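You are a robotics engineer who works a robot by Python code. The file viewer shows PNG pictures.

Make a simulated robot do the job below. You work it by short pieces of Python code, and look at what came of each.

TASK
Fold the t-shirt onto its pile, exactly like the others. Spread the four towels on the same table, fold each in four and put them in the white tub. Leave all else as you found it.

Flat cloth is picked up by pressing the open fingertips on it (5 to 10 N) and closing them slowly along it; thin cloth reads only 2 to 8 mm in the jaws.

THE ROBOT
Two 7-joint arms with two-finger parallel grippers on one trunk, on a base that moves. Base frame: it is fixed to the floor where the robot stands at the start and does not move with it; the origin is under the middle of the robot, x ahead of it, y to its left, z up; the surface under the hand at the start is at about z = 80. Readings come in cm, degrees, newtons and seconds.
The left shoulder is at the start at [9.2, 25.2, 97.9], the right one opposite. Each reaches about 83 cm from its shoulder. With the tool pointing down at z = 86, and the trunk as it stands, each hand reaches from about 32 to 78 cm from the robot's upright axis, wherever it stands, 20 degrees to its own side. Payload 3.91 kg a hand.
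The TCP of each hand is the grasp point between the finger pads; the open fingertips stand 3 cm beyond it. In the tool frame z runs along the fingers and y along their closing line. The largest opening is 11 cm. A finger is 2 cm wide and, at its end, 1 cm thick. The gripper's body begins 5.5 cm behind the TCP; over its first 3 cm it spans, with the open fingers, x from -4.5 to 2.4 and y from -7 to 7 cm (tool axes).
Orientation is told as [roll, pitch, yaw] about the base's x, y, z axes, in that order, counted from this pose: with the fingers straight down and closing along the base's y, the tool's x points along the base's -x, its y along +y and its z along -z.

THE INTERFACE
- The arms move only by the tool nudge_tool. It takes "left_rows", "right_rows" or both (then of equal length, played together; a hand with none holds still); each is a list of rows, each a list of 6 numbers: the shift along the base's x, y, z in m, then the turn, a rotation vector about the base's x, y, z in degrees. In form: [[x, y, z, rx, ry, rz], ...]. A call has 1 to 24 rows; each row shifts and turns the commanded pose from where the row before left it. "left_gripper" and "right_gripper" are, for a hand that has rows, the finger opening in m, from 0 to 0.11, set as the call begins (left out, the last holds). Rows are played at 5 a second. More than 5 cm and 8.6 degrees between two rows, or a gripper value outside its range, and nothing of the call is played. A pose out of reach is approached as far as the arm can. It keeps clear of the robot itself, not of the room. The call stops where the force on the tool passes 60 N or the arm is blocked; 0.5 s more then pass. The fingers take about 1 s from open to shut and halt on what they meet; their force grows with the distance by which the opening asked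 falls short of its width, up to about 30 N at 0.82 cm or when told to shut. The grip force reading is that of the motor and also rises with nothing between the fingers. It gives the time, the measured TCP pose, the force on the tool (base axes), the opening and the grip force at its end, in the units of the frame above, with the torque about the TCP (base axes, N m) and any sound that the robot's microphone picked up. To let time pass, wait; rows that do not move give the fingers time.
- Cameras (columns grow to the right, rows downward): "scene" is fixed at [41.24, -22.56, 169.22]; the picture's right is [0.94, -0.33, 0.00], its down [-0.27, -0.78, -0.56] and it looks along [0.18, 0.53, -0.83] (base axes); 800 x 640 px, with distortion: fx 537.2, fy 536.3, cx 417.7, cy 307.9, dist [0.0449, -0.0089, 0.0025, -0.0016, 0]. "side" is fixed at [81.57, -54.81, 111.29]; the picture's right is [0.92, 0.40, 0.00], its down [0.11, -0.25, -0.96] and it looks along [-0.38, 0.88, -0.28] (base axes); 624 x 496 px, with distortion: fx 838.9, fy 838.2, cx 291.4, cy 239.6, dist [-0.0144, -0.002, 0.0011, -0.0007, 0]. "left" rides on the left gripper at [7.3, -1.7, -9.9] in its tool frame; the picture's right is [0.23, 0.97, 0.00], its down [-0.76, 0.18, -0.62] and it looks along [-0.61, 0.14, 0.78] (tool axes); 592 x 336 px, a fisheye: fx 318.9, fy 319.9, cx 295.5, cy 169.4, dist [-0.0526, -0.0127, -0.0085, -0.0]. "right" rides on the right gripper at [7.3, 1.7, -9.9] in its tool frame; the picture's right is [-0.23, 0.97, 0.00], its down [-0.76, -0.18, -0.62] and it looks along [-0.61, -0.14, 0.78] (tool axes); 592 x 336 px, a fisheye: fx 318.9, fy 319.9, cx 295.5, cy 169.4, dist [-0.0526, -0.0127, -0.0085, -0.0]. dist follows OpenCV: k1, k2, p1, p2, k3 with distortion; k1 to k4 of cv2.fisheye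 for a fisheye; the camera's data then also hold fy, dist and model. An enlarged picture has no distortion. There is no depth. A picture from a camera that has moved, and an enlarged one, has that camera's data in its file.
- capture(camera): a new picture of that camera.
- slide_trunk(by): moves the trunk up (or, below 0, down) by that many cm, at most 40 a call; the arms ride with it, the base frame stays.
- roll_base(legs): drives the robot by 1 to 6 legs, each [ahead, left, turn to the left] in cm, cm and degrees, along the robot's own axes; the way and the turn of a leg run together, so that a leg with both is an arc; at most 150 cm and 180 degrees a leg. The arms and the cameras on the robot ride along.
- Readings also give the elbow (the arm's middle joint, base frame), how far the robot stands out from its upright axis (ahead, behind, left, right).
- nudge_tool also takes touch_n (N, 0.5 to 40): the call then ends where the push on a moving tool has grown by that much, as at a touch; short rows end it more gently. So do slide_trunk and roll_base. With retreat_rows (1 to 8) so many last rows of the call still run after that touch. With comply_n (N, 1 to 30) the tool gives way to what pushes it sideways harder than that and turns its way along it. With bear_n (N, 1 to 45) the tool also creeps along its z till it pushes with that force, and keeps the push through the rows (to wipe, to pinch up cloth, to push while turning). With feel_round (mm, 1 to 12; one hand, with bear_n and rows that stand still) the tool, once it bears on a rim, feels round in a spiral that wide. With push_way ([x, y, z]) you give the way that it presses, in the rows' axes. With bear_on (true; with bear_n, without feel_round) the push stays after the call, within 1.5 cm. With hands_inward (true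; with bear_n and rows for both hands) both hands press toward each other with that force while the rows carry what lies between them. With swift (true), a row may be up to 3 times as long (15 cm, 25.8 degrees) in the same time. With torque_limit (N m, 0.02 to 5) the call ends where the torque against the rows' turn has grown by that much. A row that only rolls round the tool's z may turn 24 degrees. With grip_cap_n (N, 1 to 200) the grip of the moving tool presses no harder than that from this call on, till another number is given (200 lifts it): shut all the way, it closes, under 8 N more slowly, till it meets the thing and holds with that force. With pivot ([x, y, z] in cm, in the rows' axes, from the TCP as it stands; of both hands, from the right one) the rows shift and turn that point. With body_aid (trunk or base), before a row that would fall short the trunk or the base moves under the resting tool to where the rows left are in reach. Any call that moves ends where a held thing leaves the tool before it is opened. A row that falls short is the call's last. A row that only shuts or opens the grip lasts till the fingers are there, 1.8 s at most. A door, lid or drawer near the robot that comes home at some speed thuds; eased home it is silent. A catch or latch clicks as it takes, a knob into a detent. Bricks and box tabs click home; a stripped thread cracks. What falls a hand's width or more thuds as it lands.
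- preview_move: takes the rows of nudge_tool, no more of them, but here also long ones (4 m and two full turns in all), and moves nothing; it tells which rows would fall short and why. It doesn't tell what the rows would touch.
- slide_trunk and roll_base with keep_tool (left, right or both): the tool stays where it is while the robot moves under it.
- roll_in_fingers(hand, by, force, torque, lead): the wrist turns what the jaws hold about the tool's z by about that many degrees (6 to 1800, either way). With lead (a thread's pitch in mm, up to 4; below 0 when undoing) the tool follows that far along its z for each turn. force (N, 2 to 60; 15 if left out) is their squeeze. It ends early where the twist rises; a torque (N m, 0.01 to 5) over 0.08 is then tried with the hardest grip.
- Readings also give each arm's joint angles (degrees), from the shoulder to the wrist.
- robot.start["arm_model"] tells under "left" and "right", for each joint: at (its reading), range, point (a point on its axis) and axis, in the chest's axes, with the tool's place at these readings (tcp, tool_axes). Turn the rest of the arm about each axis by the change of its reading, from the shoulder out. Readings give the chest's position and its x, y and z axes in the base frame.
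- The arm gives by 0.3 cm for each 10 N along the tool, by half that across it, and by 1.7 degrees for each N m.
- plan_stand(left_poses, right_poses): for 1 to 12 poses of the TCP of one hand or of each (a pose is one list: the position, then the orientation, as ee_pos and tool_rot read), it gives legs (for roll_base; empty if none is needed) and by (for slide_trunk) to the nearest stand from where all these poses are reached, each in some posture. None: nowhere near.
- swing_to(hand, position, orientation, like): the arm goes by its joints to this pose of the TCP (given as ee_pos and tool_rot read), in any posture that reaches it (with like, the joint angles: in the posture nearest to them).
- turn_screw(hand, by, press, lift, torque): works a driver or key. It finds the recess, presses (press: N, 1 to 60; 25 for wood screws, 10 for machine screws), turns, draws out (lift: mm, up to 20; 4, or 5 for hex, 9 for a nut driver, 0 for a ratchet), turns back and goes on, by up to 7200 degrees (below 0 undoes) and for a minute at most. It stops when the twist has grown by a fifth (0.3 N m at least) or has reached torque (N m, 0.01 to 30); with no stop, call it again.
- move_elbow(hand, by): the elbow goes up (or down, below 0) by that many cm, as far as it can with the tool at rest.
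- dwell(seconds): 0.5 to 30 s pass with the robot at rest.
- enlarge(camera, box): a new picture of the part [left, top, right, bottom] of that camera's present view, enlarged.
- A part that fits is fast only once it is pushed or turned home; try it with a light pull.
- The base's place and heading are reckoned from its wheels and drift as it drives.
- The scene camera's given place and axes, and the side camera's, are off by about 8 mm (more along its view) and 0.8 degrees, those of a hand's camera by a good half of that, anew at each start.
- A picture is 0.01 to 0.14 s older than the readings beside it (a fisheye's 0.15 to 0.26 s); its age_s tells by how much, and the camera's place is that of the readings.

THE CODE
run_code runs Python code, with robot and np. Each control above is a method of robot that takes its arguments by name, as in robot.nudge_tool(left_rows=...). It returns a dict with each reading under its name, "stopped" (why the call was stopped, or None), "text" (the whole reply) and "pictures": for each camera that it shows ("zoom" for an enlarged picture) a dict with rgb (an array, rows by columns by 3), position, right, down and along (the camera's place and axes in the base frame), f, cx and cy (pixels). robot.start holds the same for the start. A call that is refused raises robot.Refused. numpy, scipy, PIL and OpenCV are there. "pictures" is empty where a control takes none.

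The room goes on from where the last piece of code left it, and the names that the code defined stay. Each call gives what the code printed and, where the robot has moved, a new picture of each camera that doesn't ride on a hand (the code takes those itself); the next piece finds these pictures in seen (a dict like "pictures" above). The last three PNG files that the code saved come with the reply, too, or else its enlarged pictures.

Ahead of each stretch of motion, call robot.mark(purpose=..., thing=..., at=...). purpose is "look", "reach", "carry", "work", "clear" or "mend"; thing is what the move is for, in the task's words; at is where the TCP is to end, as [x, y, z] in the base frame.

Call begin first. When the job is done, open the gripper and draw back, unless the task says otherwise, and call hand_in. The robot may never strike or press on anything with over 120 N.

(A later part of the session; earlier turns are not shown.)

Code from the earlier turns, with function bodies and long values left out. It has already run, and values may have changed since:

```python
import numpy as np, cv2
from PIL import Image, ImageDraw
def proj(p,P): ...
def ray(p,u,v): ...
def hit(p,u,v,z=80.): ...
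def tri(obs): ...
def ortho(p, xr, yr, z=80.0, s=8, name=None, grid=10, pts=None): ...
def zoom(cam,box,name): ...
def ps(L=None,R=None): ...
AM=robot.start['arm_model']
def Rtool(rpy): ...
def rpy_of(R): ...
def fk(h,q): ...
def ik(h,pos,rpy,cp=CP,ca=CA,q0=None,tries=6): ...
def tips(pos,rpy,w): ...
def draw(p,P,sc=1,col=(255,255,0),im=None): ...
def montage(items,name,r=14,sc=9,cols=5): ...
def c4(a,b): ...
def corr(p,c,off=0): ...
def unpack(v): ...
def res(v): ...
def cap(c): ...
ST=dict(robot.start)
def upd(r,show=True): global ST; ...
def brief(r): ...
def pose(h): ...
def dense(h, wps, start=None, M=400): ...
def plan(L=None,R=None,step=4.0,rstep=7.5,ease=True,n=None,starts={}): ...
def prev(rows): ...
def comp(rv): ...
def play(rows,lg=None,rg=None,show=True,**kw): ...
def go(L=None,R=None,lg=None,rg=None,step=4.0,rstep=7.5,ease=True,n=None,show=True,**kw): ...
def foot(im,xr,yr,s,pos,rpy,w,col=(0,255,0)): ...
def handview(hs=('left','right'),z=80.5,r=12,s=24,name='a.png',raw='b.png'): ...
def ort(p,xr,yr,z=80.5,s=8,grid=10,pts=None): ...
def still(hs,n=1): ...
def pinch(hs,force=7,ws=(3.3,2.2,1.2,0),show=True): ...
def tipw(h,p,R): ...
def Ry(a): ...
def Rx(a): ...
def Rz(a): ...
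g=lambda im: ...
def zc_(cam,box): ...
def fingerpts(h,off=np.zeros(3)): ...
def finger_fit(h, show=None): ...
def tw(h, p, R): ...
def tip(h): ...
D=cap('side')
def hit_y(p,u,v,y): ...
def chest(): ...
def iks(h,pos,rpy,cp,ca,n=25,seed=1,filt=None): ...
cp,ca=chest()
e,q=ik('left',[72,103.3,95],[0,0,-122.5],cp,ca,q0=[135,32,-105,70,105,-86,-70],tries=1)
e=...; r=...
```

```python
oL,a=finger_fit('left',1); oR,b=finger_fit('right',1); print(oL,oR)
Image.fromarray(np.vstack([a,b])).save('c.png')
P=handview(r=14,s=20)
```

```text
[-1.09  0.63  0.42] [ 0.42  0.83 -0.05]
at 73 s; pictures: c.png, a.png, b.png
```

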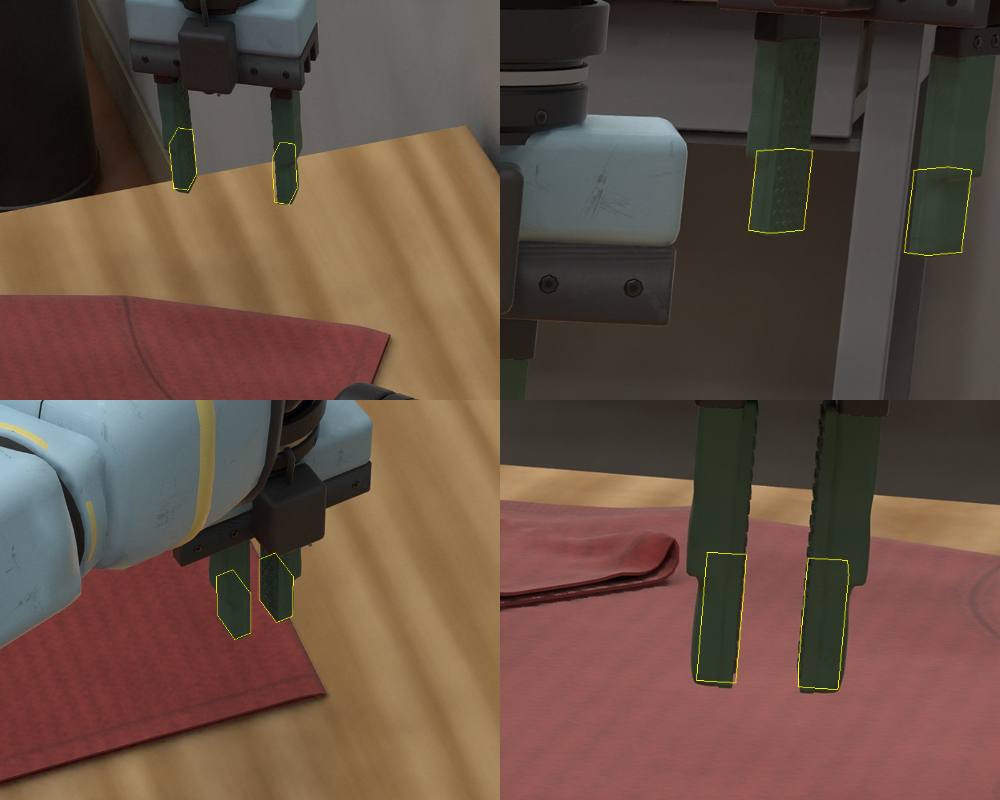

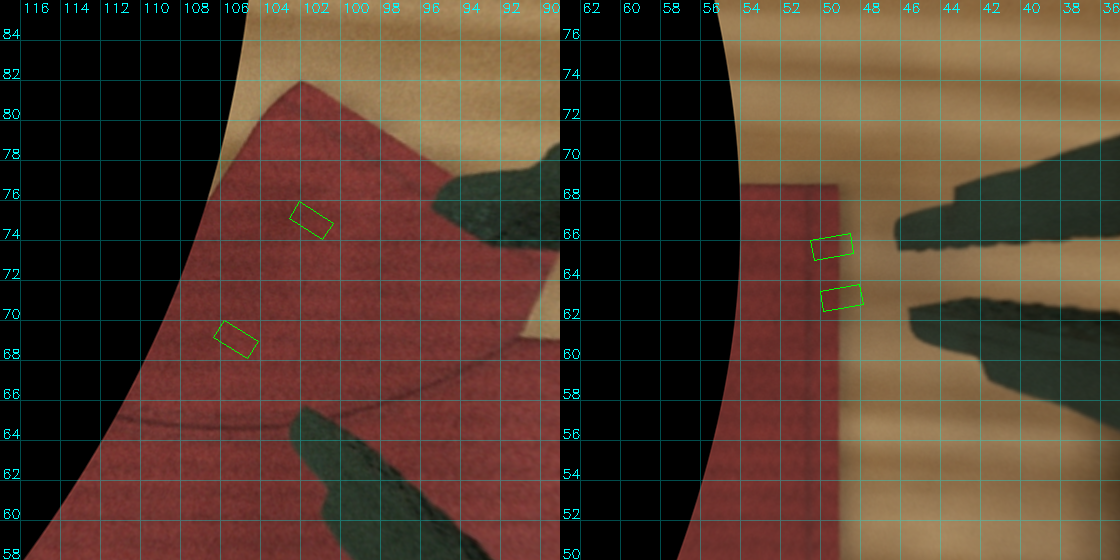

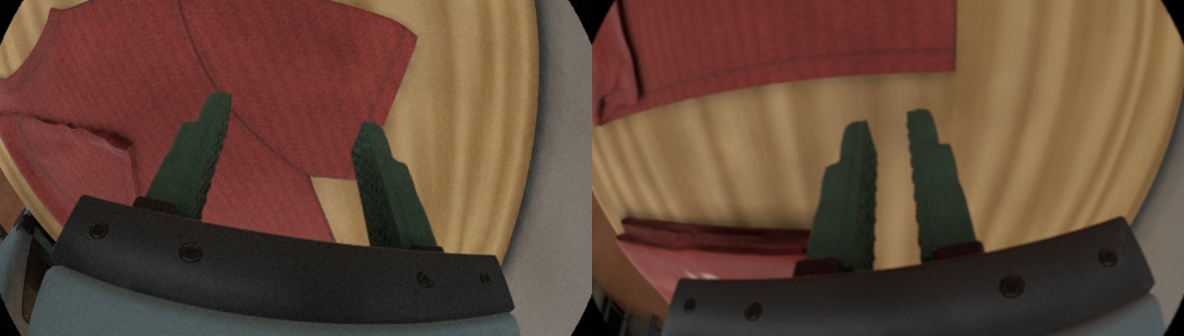

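```python
OFF={'left':np.array([-1.1,0.4,0.2]),'right':np.array([0.3,0.85,-0.35])}
rows=plan(L=[([78.6,102.9,87],[0,0,-122.5]),([79.0,102.8,83.7],[0,0,-122.5])],R=[([66.3,50.6,86.5],[0,0,-89]),([66.5,50.7,84.2],[0,0,-90])],step=2.5)
r=prev(rows)
if 'every row' in r['text']:
    play(rows,lg=3.2,rg=3.2); P=handview(r=8,s=32)
```

```text
preview: every row is in reach
t 75.1 stopped: None
  left [78.97, 102.76, 83.72] [-0.1, 0.0, -122.4] F [-0.1, 0.1, 0.1] w 3.21 g 0.0 el [49.6, 111.6, 106.21]
  right [66.53, 50.72, 84.22] [0.0, 0.0, -89.8] F [-0.2, 0.6, 0.4] w 3.18 g 0.2 el [42.4, 32.9, 110.71]
   left joints allow a turn about the tool's z of: [70.0, -270.0] | right joints allow a turn about the tool's z of: [220.0, -120.0]
at 75 s; pictures: scene, side, a.png, b.png
```

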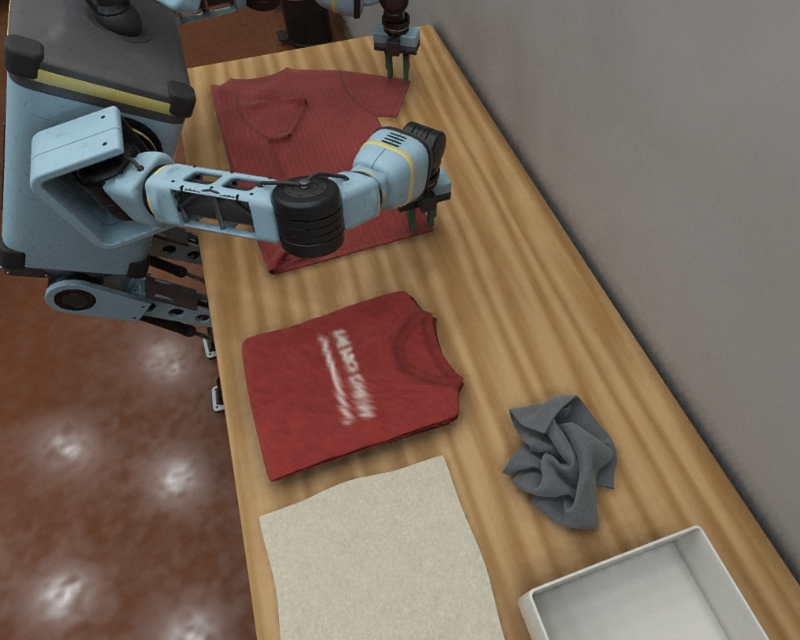

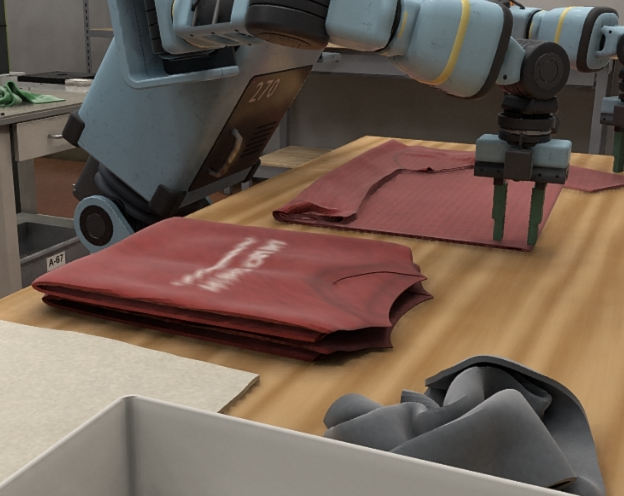

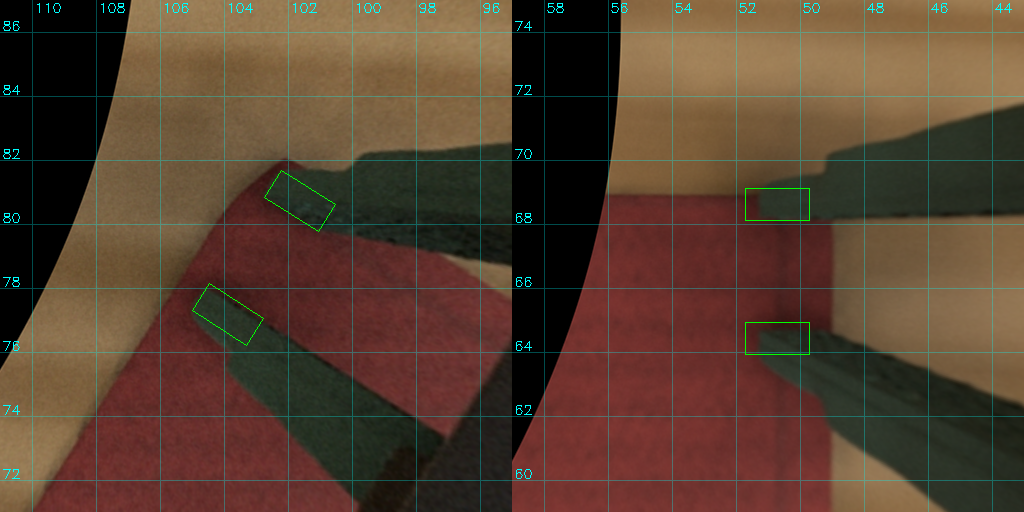

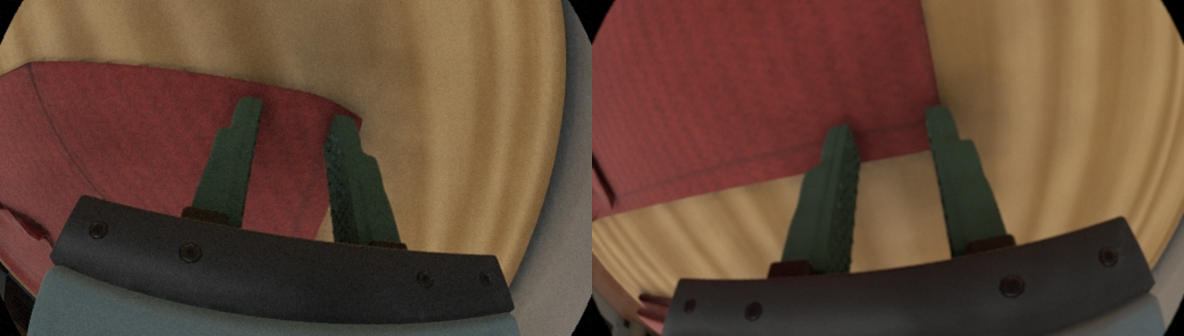

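```python
def pinch(hs,dirs=None,force=7,ws=(2.2,1.2,0),show=True,n0=4):
    r=play(still(hs,n0),bear_n=force,show=False)
    if show: print('touch',[(h,r[h+'_ee_pos'][2],r[h+'_ft_force'][2]) for h in hs])
    for w in ws:
        rows={}
        for h in hs:
            d=np.zeros(6)
            if dirs and h in dirs: d[:2]=np.array(dirs[h])*(ST[h+'_grip_width']-max(w,.4))/200
            rows[h]=np.array([d] if w>0 or not dirs else [d,np.zeros(6)])
        r=play(rows,lg=w if 'left' in hs else None,rg=w if 'right' in hs else None,bear_n=force,show=False)
        if show: print(w,[(h,r[h+'_ee_pos'],r[h+'_grip_width'],r[h+'_ft_force'][2],r[h+'_gripper_force']) for h in hs],r['time'])
    return r
r=pinch(('left','right'),{'left':(-.84,.54),'right':(-1,0)})
P=handview(r=8,s=32); z=zoom('side',[470,190,574,272],'c.png')
```

```text
touch [('left', 82.87, 6.8), ('right', 83.55, 7.8)]
2.2 [('left', [78.63, 102.94, 82.89], 2.21, 7.3, 0.0), ('right', [66.1, 50.73, 83.56], 2.18, 7.9, 0.1)] 77.1
1.2 [('left', [78.28, 103.14, 82.9], 1.22, 6.4, 0.3), ('right', [65.69, 50.71, 83.56], 1.19, 7.4, 0.0)] 77.8
0 [('left', [77.92, 103.43, 82.89], 0.26, 6.2, 7.1), ('right', [65.22, 50.75, 83.58], 0.48, 7.7, 8.4)] 78.6
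at 79 s; pictures: scene, side, a.png, b.png, c.png
```

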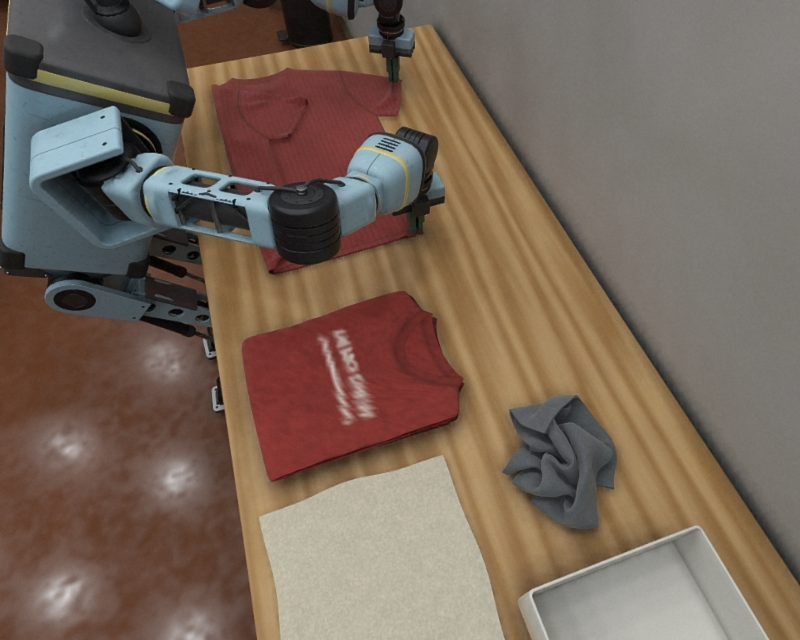

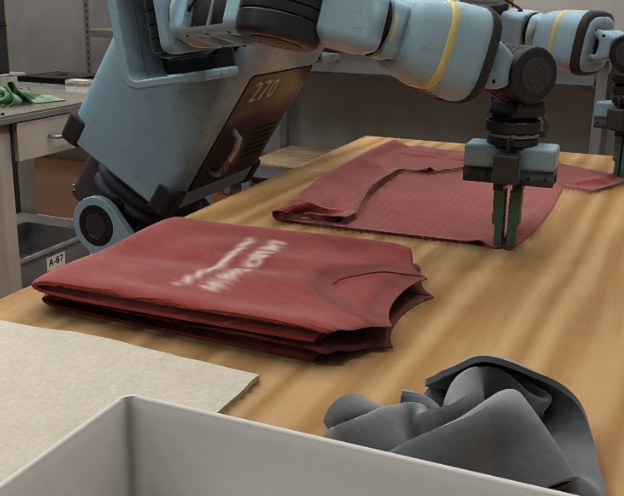

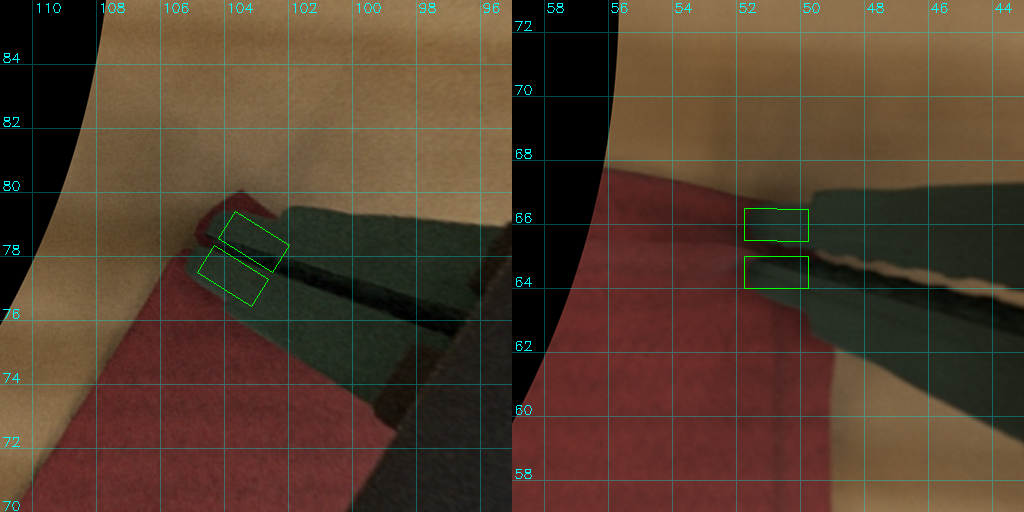

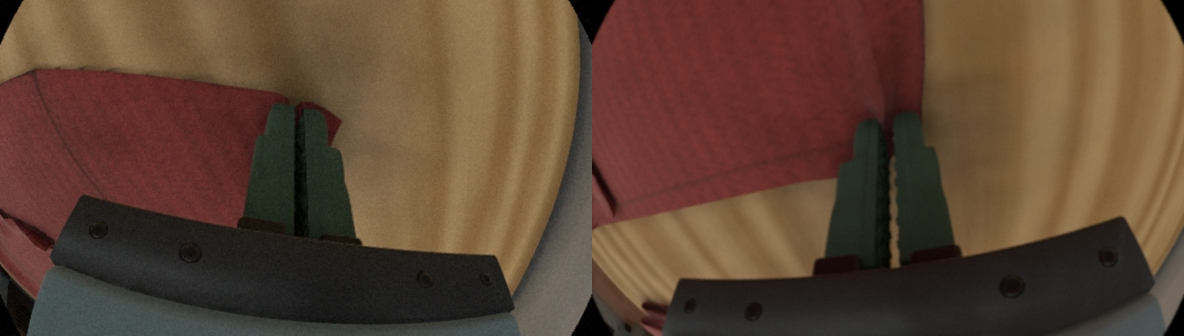

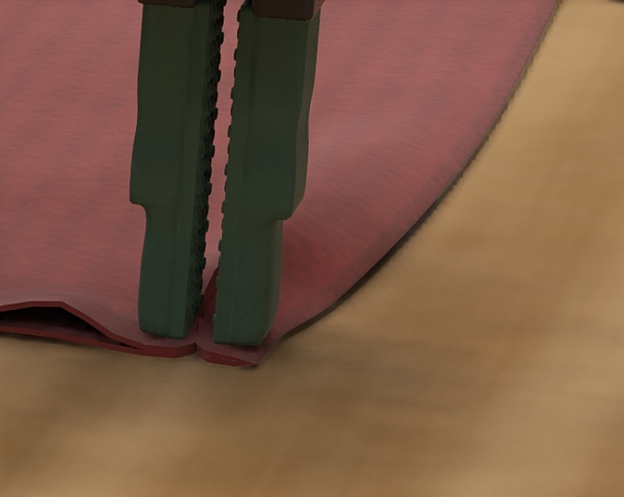

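```python
robot.mark(purpose='work',thing='t-shirt: fold the far side in',at=[38,103,85])
def Lfar(th,tilt):
    f=th/175; c,s=np.cos(np.radians(th)),np.sin(np.radians(th))
    return tw('left',[57.5+18.6*c,103.8-.4*f,81+12.5*s],Ry(tilt)@Rtool([0,0,-122.5+65*f]))
Rg=Rtool([0,0,-90])
Lw=[Lfar(22,-12),Lfar(52,-27),Lfar(82,-38),Lfar(108,-42)]
Rw=[tw('right',p,Ry(a)@Rg) for p,a in [([64.6,51.6,82.8],-16),([62,51.6,84.9],-32),([58.5,51.6,85.7],-44),([55.7,51.5,85.4],-47)]]
rows=plan(L=Lw,R=Rw,step=2.2,rstep=5); r=prev(rows)
if 'every row' in r['text']:
    play(rows)
    P=handview(name='/tmp/x.bmp'); z=zoom('side',[380,80,600,270],'c.png')
    S=cap('scene'); Image.fromarray(ort(S,(15,90),(35,135),z=80.8,s=10,grid=5)).save('a.png')
```

```text
preview: left hand would fall short: row 15, 16, 17 (row 15: joint 4 at its end (1 is at the shoulder); short by 1.5 cm and 2.0 degrees; the last pose is in reach with the trunk moved by 15.0 cm; with body_aid the robot looks for a place from which the rows are in reach)
right hand would fall short: row 15, 16 (row 15: joint 4 at its end (1 is at the shoulder); short by 0.8 cm and 1.0 degrees; the last pose is in reach with the trunk moved by 5.0 cm; with body_aid the robot looks for a place from which the rows are in reach)
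at 79 s; pictures: scene, side
```

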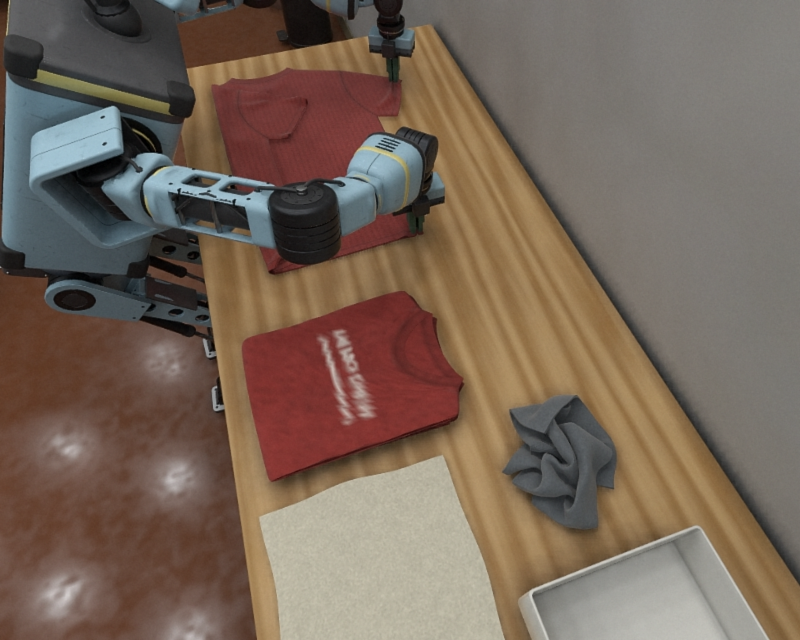

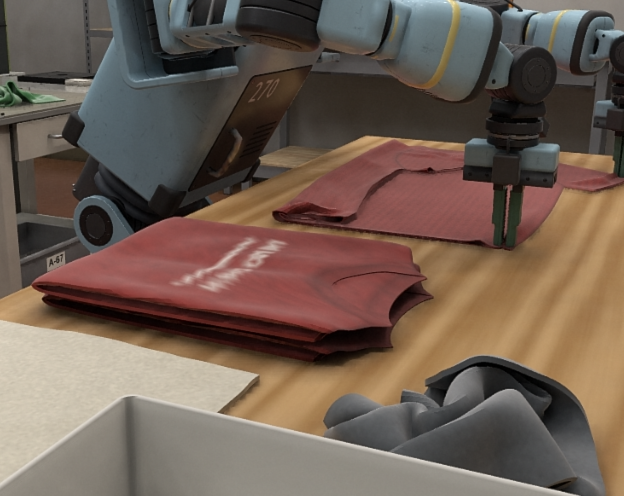

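```python
rows=plan(L=Lw[:3],R=Rw[:3],step=2.2,rstep=5); r=prev(rows)
if 'every row' in r['text']:
    play(rows)
    r=robot.roll_base(legs=[[-24,0,0]],keep_tool='both'); upd(r); print(r['robot x, y, heading'])
    P=handview(name='/tmp/x.bmp'); z=zoom('side',[380,80,600,270],'c.png')
    S=cap('scene'); Image.fromarray(ort(S,(15,90),(35,135),z=80.8,s=10,grid=5)).save('a.png')
```

```text
preview: every row is in reach
t 81.7 stopped: None
  left [59.22, 103.29, 95.16] [37.9, 1.5, -91.6] F [-0.2, 0.3, -0.1] w 0.2 g 5.6 el [35.58, 131.7, 111.21]
  right [56.05, 50.73, 87.84] [43.5, -0.3, -90.0] F [0.1, 0.2, -1.1] w 0.39 g 6.8 el [30.6, 23.51, 108.93]
   left joints allow a turn about the tool's z of: [170.0, -190.0] | right joints allow a turn about the tool's z of: [190.0, -180.0]
t 87.2 stopped: None
  left [59.0, 103.31, 95.1] [37.7, 1.5, -91.6] F [-0.6, -0.1, 0.2] w 0.2 g 5.2 el [21.8, 120.59, 110.69]
  right [55.91, 50.78, 87.84] [43.3, -0.3, -89.8] F [0.0, 0.4, -0.4] w 0.39 g 6.5 el [18.71, 33.59, 110.2]
[-15.05, 79.07, -0.3]
at 88 s; pictures: scene, side, b.png, c.png, a.png
```

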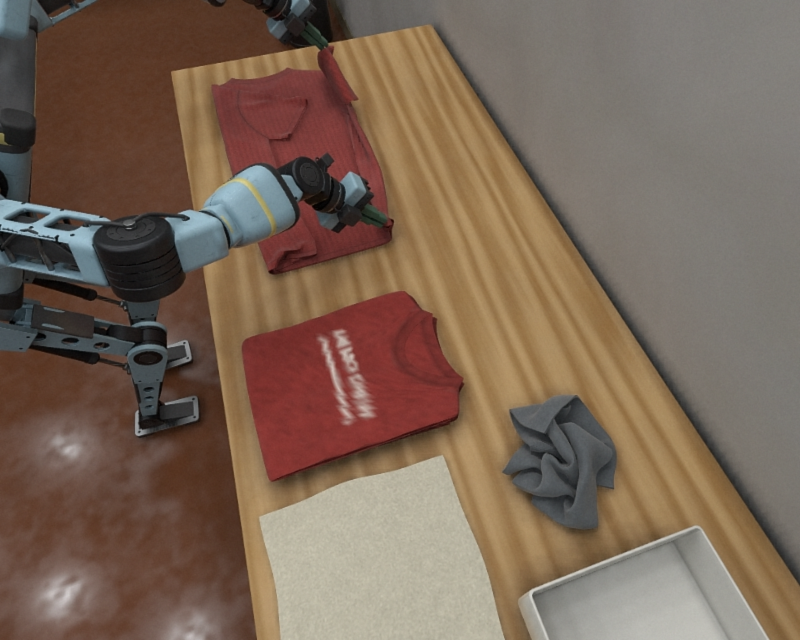

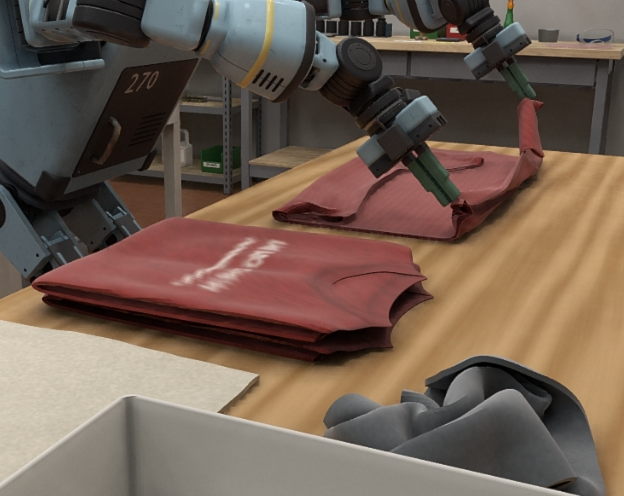

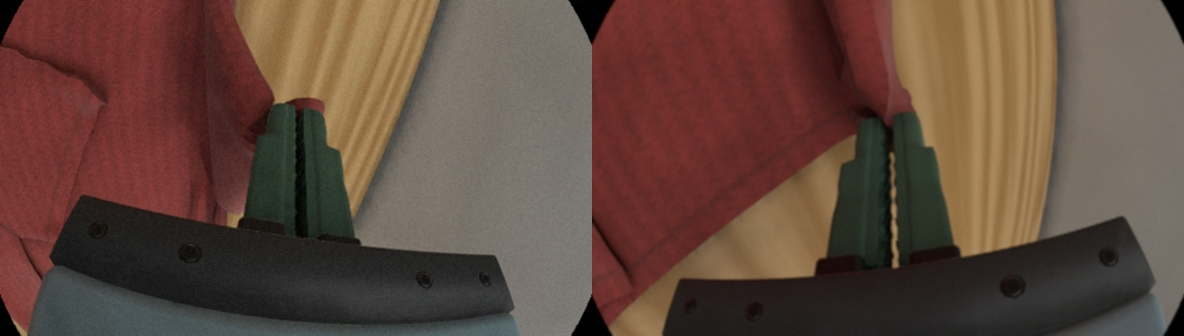

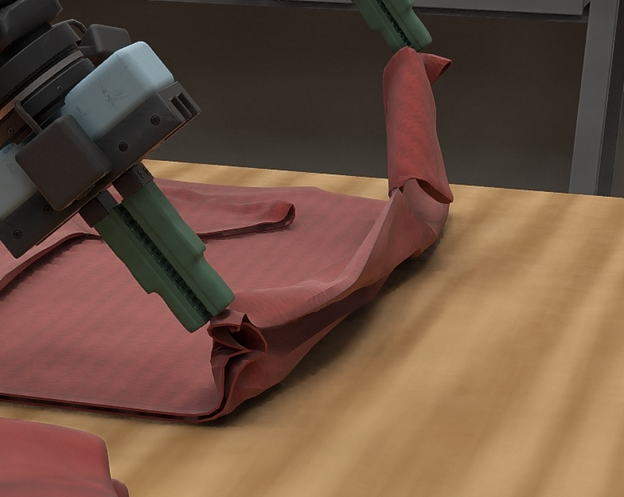

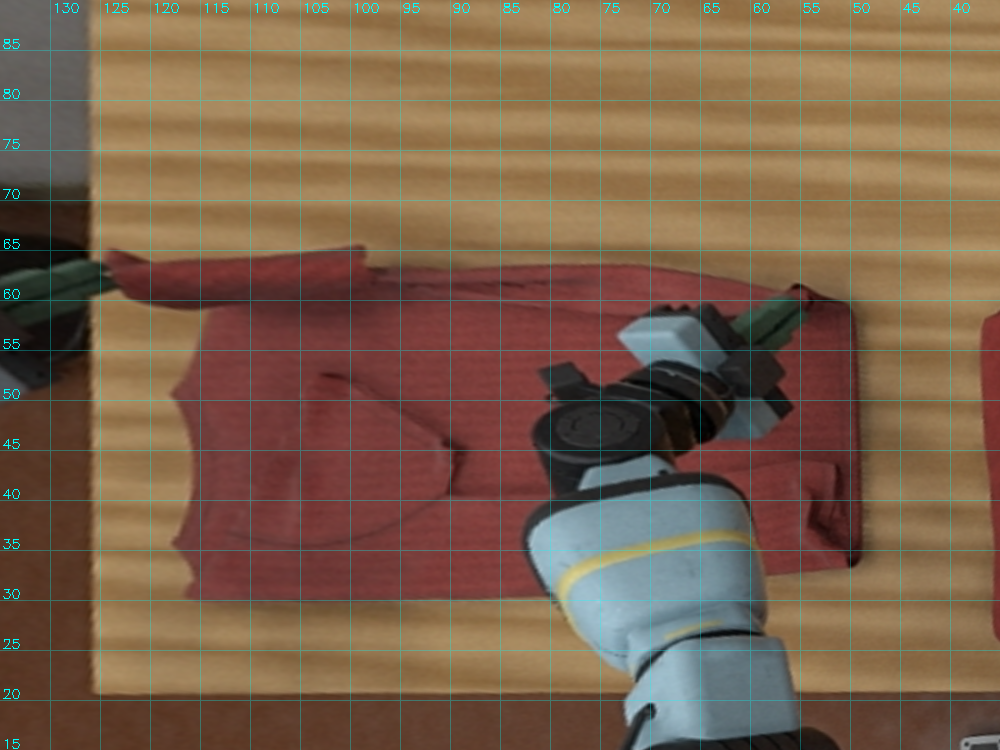

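```python
oL=finger_fit('left'); oR=finger_fit('right'); print(oL,oR)
Lw=[Lfar(108,-42),Lfar(135,-45),tw('left',[41.8,103.4,85.6],Ry(-45)@Rtool([0,0,-62])),tw('left',[40.6,103.4,83.6],Ry(-45)@Rtool([0,0,-58]))]
Rw=[tw('right',p,Ry(a)@Rg) for p,a in [([56.3,51.5,85.5],-47),([54.3,51.4,84.8],-48),([53,51.3,83.9],-48),([52.5,51.3,83.2],-48)]]
rows=plan(L=Lw,R=Rw,step=2.0,rstep=5); r=prev(rows)
if 'every row' in r['text']:
    play(rows)
    P=handview(name='/tmp/x.bmp'); z=zoom('side',[330,100,550,275],'c.png')
    S=cap('scene'); Image.fromarray(ort(S,(15,90),(35,135),z=81,s=10,grid=5)).save('a.png')
```

```text
[-1.12  0.83  0.52] [ 0.37  0.91 -0.18]
preview: every row is in reach
t 91.2 stopped: None
  left [39.54, 103.04, 85.55] [40.4, -22.0, -66.5] F [-0.3, -0.4, 0.4] w 0.19 g 4.4 el [13.21, 130.61, 104.42]
  right [49.98, 50.49, 85.57] [47.9, 0.0, -90.0] F [-0.4, 0.3, -0.9] w 0.37 g 6.4 el [15.3, 29.71, 108.19]
   left joints allow a turn about the tool's z of: [220.0, -240.0] | right joints allow a turn about the tool's z of: [240.0, -180.0]
at 91 s; pictures: scene, side, b.png, c.png, a.png
```

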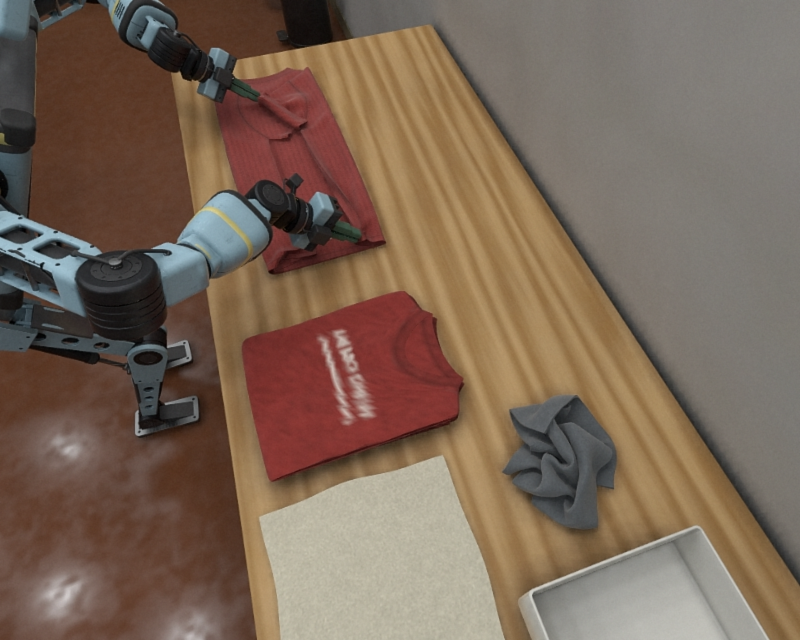

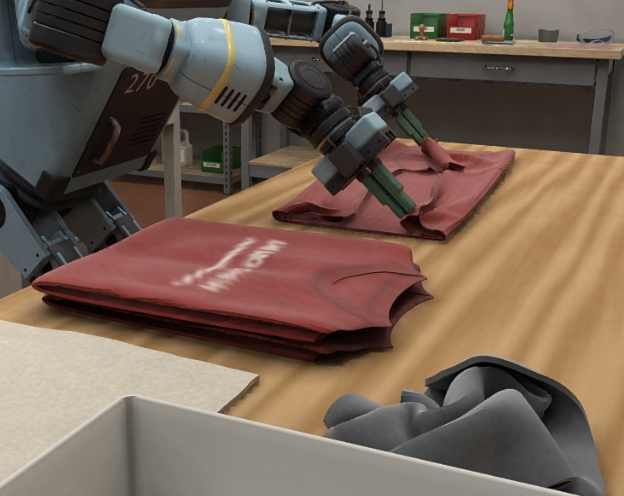

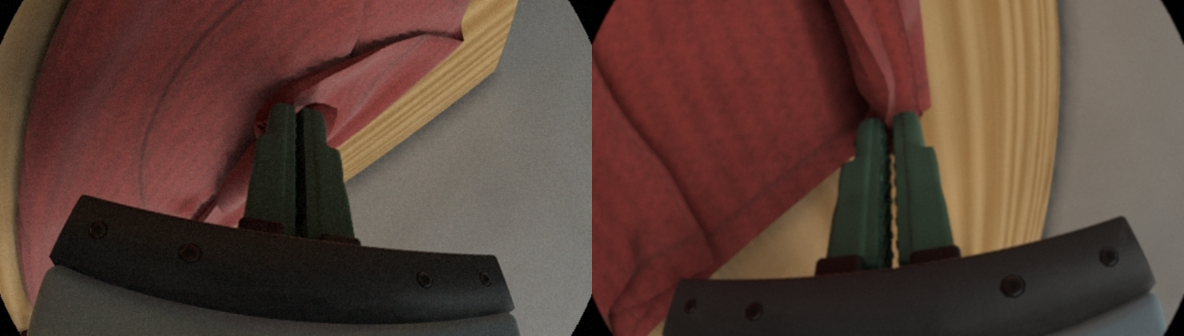

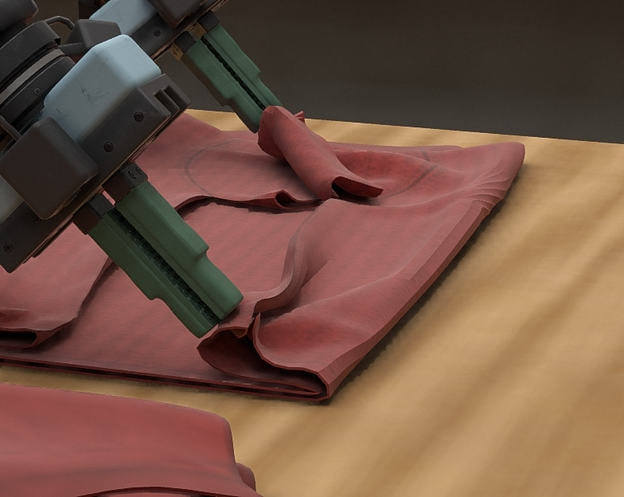

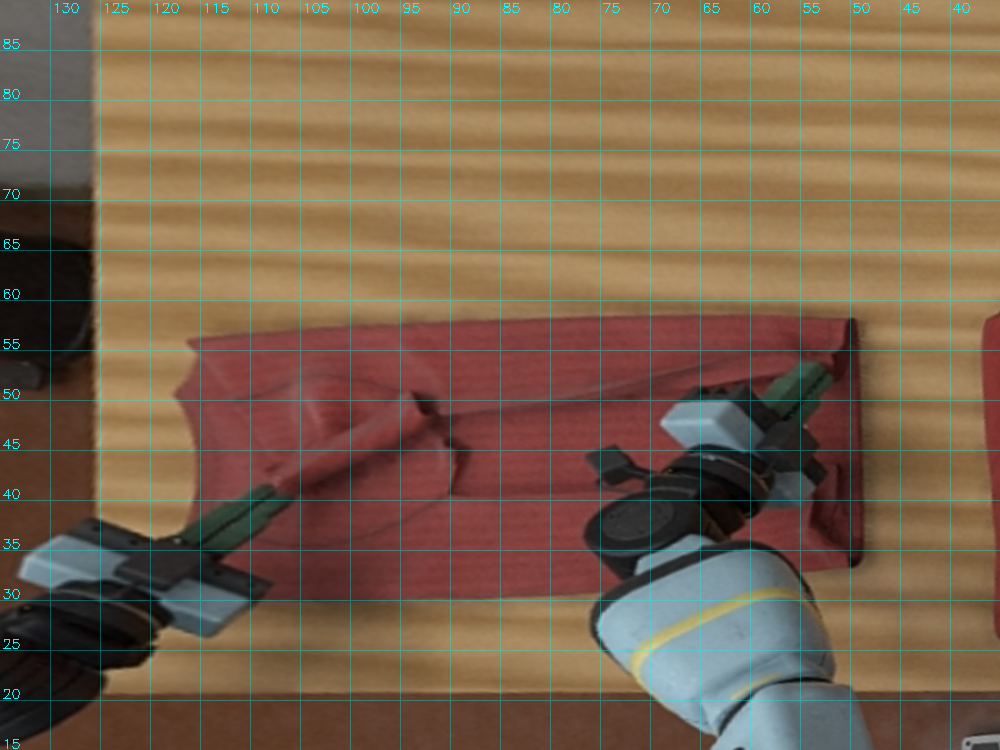

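```python
OFF['left']=np.array([-1.1,0.7,0.2])
robot.mark(purpose='work',thing='t-shirt: let go and stroke the far flap flat',at=[49,103,84.5])
tl=tip('left'); tr=tip('right')
Rl=pose('left')[1]; Rr=pose('right')[1]
rows=plan(L=[tw('left',tl+[-2.2,0,1.7],Rl),tw('left',[42,103.5,89],Ry(-22)@Rtool([0,0,-15])),tw('left',[49.5,101.5,88],[0,0,33])],
          R=[tw('right',tr+[-2.2,0,1.7],Rr),tw('right',[52.5,53.5,88.5],Ry(-24)@Rtool([0,0,-50])),tw('right',[56,56,87],[0,0,-10])],step=2.5,rstep=8)
rows={h:np.vstack([np.zeros((2,6)),v]) for h,v in rows.items()}
r=prev(rows)
if 'every row' in r['text']:
    play({h:v[:6] for h,v in rows.items()},lg=2,rg=2,show=False); play({h:v[6:] for h,v in rows.items()},lg=6,rg=5)
    P=handview(z=81.5,name='a.png'); z=zoom('side',[330,100,550,275],'c.png')
```

```text
preview: every row is in reach
t 96.0 stopped: None
  left [50.52, 100.77, 90.79] [0.1, 0.2, 33.1] F [-0.2, -0.2, -0.2] w 5.98 g 0.0 el [24.01, 116.19, 107.01]
  right [55.64, 55.09, 90.37] [0.3, -0.2, -10.0] F [0.1, 0.3, 0.0] w 4.98 g 0.0 el [25.29, 49.1, 110.18]
   left joints allow a turn about the tool's z of: [240.0, -100.0] | right joints allow a turn about the tool's z of: [330.0, -20.0]
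at 96 s; pictures: scene, side, a.png, b.png, c.png
```

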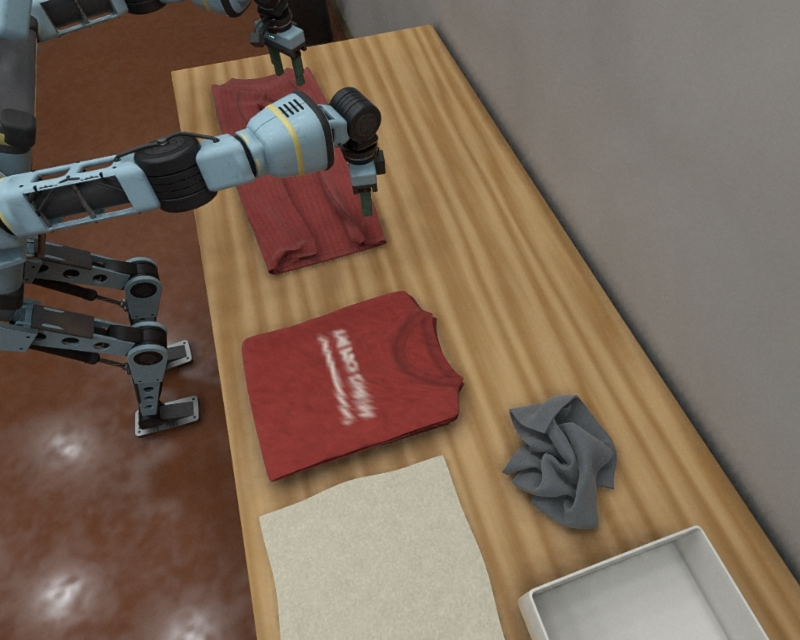

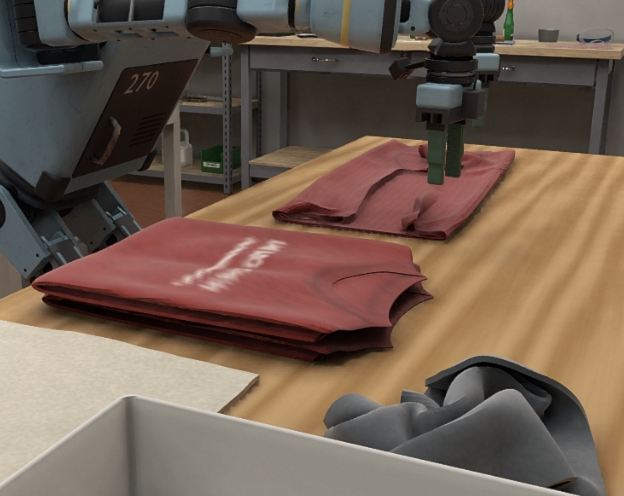

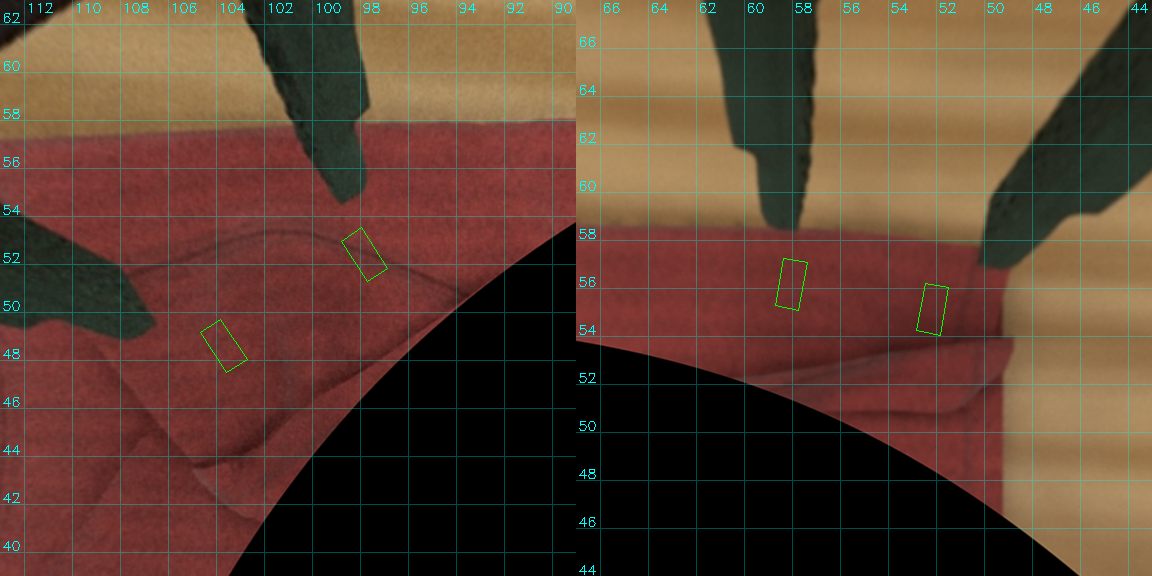

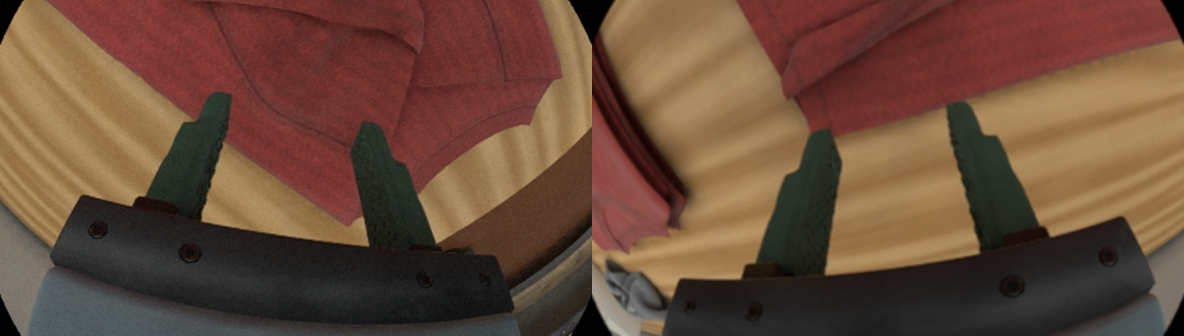

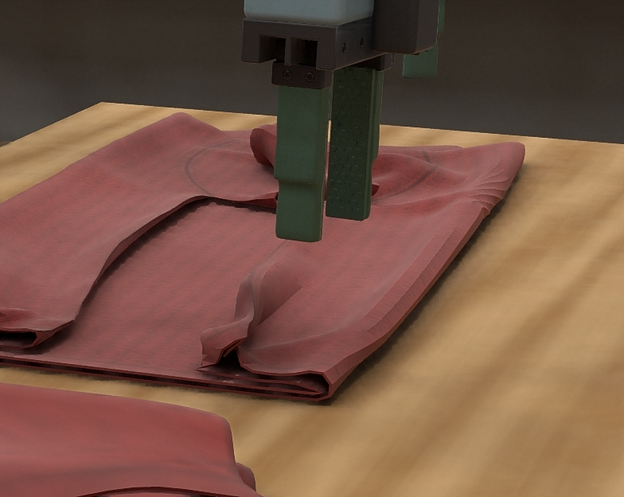

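```python
rows=plan(L=[tw('left',[48.8,101.8,83],[0,0,33]),tw('left',[47.2,100.8,81.75],[0,0,33]),tw('left',[42.5,97.8,81.7],[0,0,33]),tw('left',[38.2,95.1,81.7],[0,0,33]),tw('left',[36.5,96,85],[0,0,25]),tw('left',[38,101,90],[0,0,5])],
          R=[tw('right',[56.3,55,82.5],[0,0,-5]),tw('right',[55.2,54.6,81.3],[0,0,-5]),tw('right',[50.5,54.3,81.15],[0,0,-5]),tw('right',[46.6,54,81.1],[0,0,-5]),tw('right',[44.5,55,85],[0,0,-10]),tw('right',[40,60,90],[0,0,-20])],step=1.5,rstep=7)
r=prev(rows)
if 'every row' in r['text']:
    play(rows)
    z=zoom('side',[260,90,540,275],'c.png')
    S=cap('scene'); Image.fromarray(ort(S,(15,90),(35,135),z=81,s=10,grid=5)).save('a.png'); P=handview(name='/tmp/x.bmp')
```

```text
preview: every row is in reach
t 100.9 stopped: None
  left [39.13, 100.33, 92.81] [-0.2, -0.2, 5.1] F [0.0, -0.3, -0.1] w 5.98 g 0.0 el [19.72, 124.11, 107.6]
  right [39.75, 59.19, 93.38] [-0.1, 0.3, -19.9] F [0.3, -0.1, 0.1] w 4.98 g 0.0 el [19.29, 36.6, 116.82]
   left joints allow a turn about the tool's z of: [230.0, -110.0] | right joints allow a turn about the tool's z of: [290.0, -60.0]
at 101 s; pictures: scene, side, c.png, a.png, b.png
```

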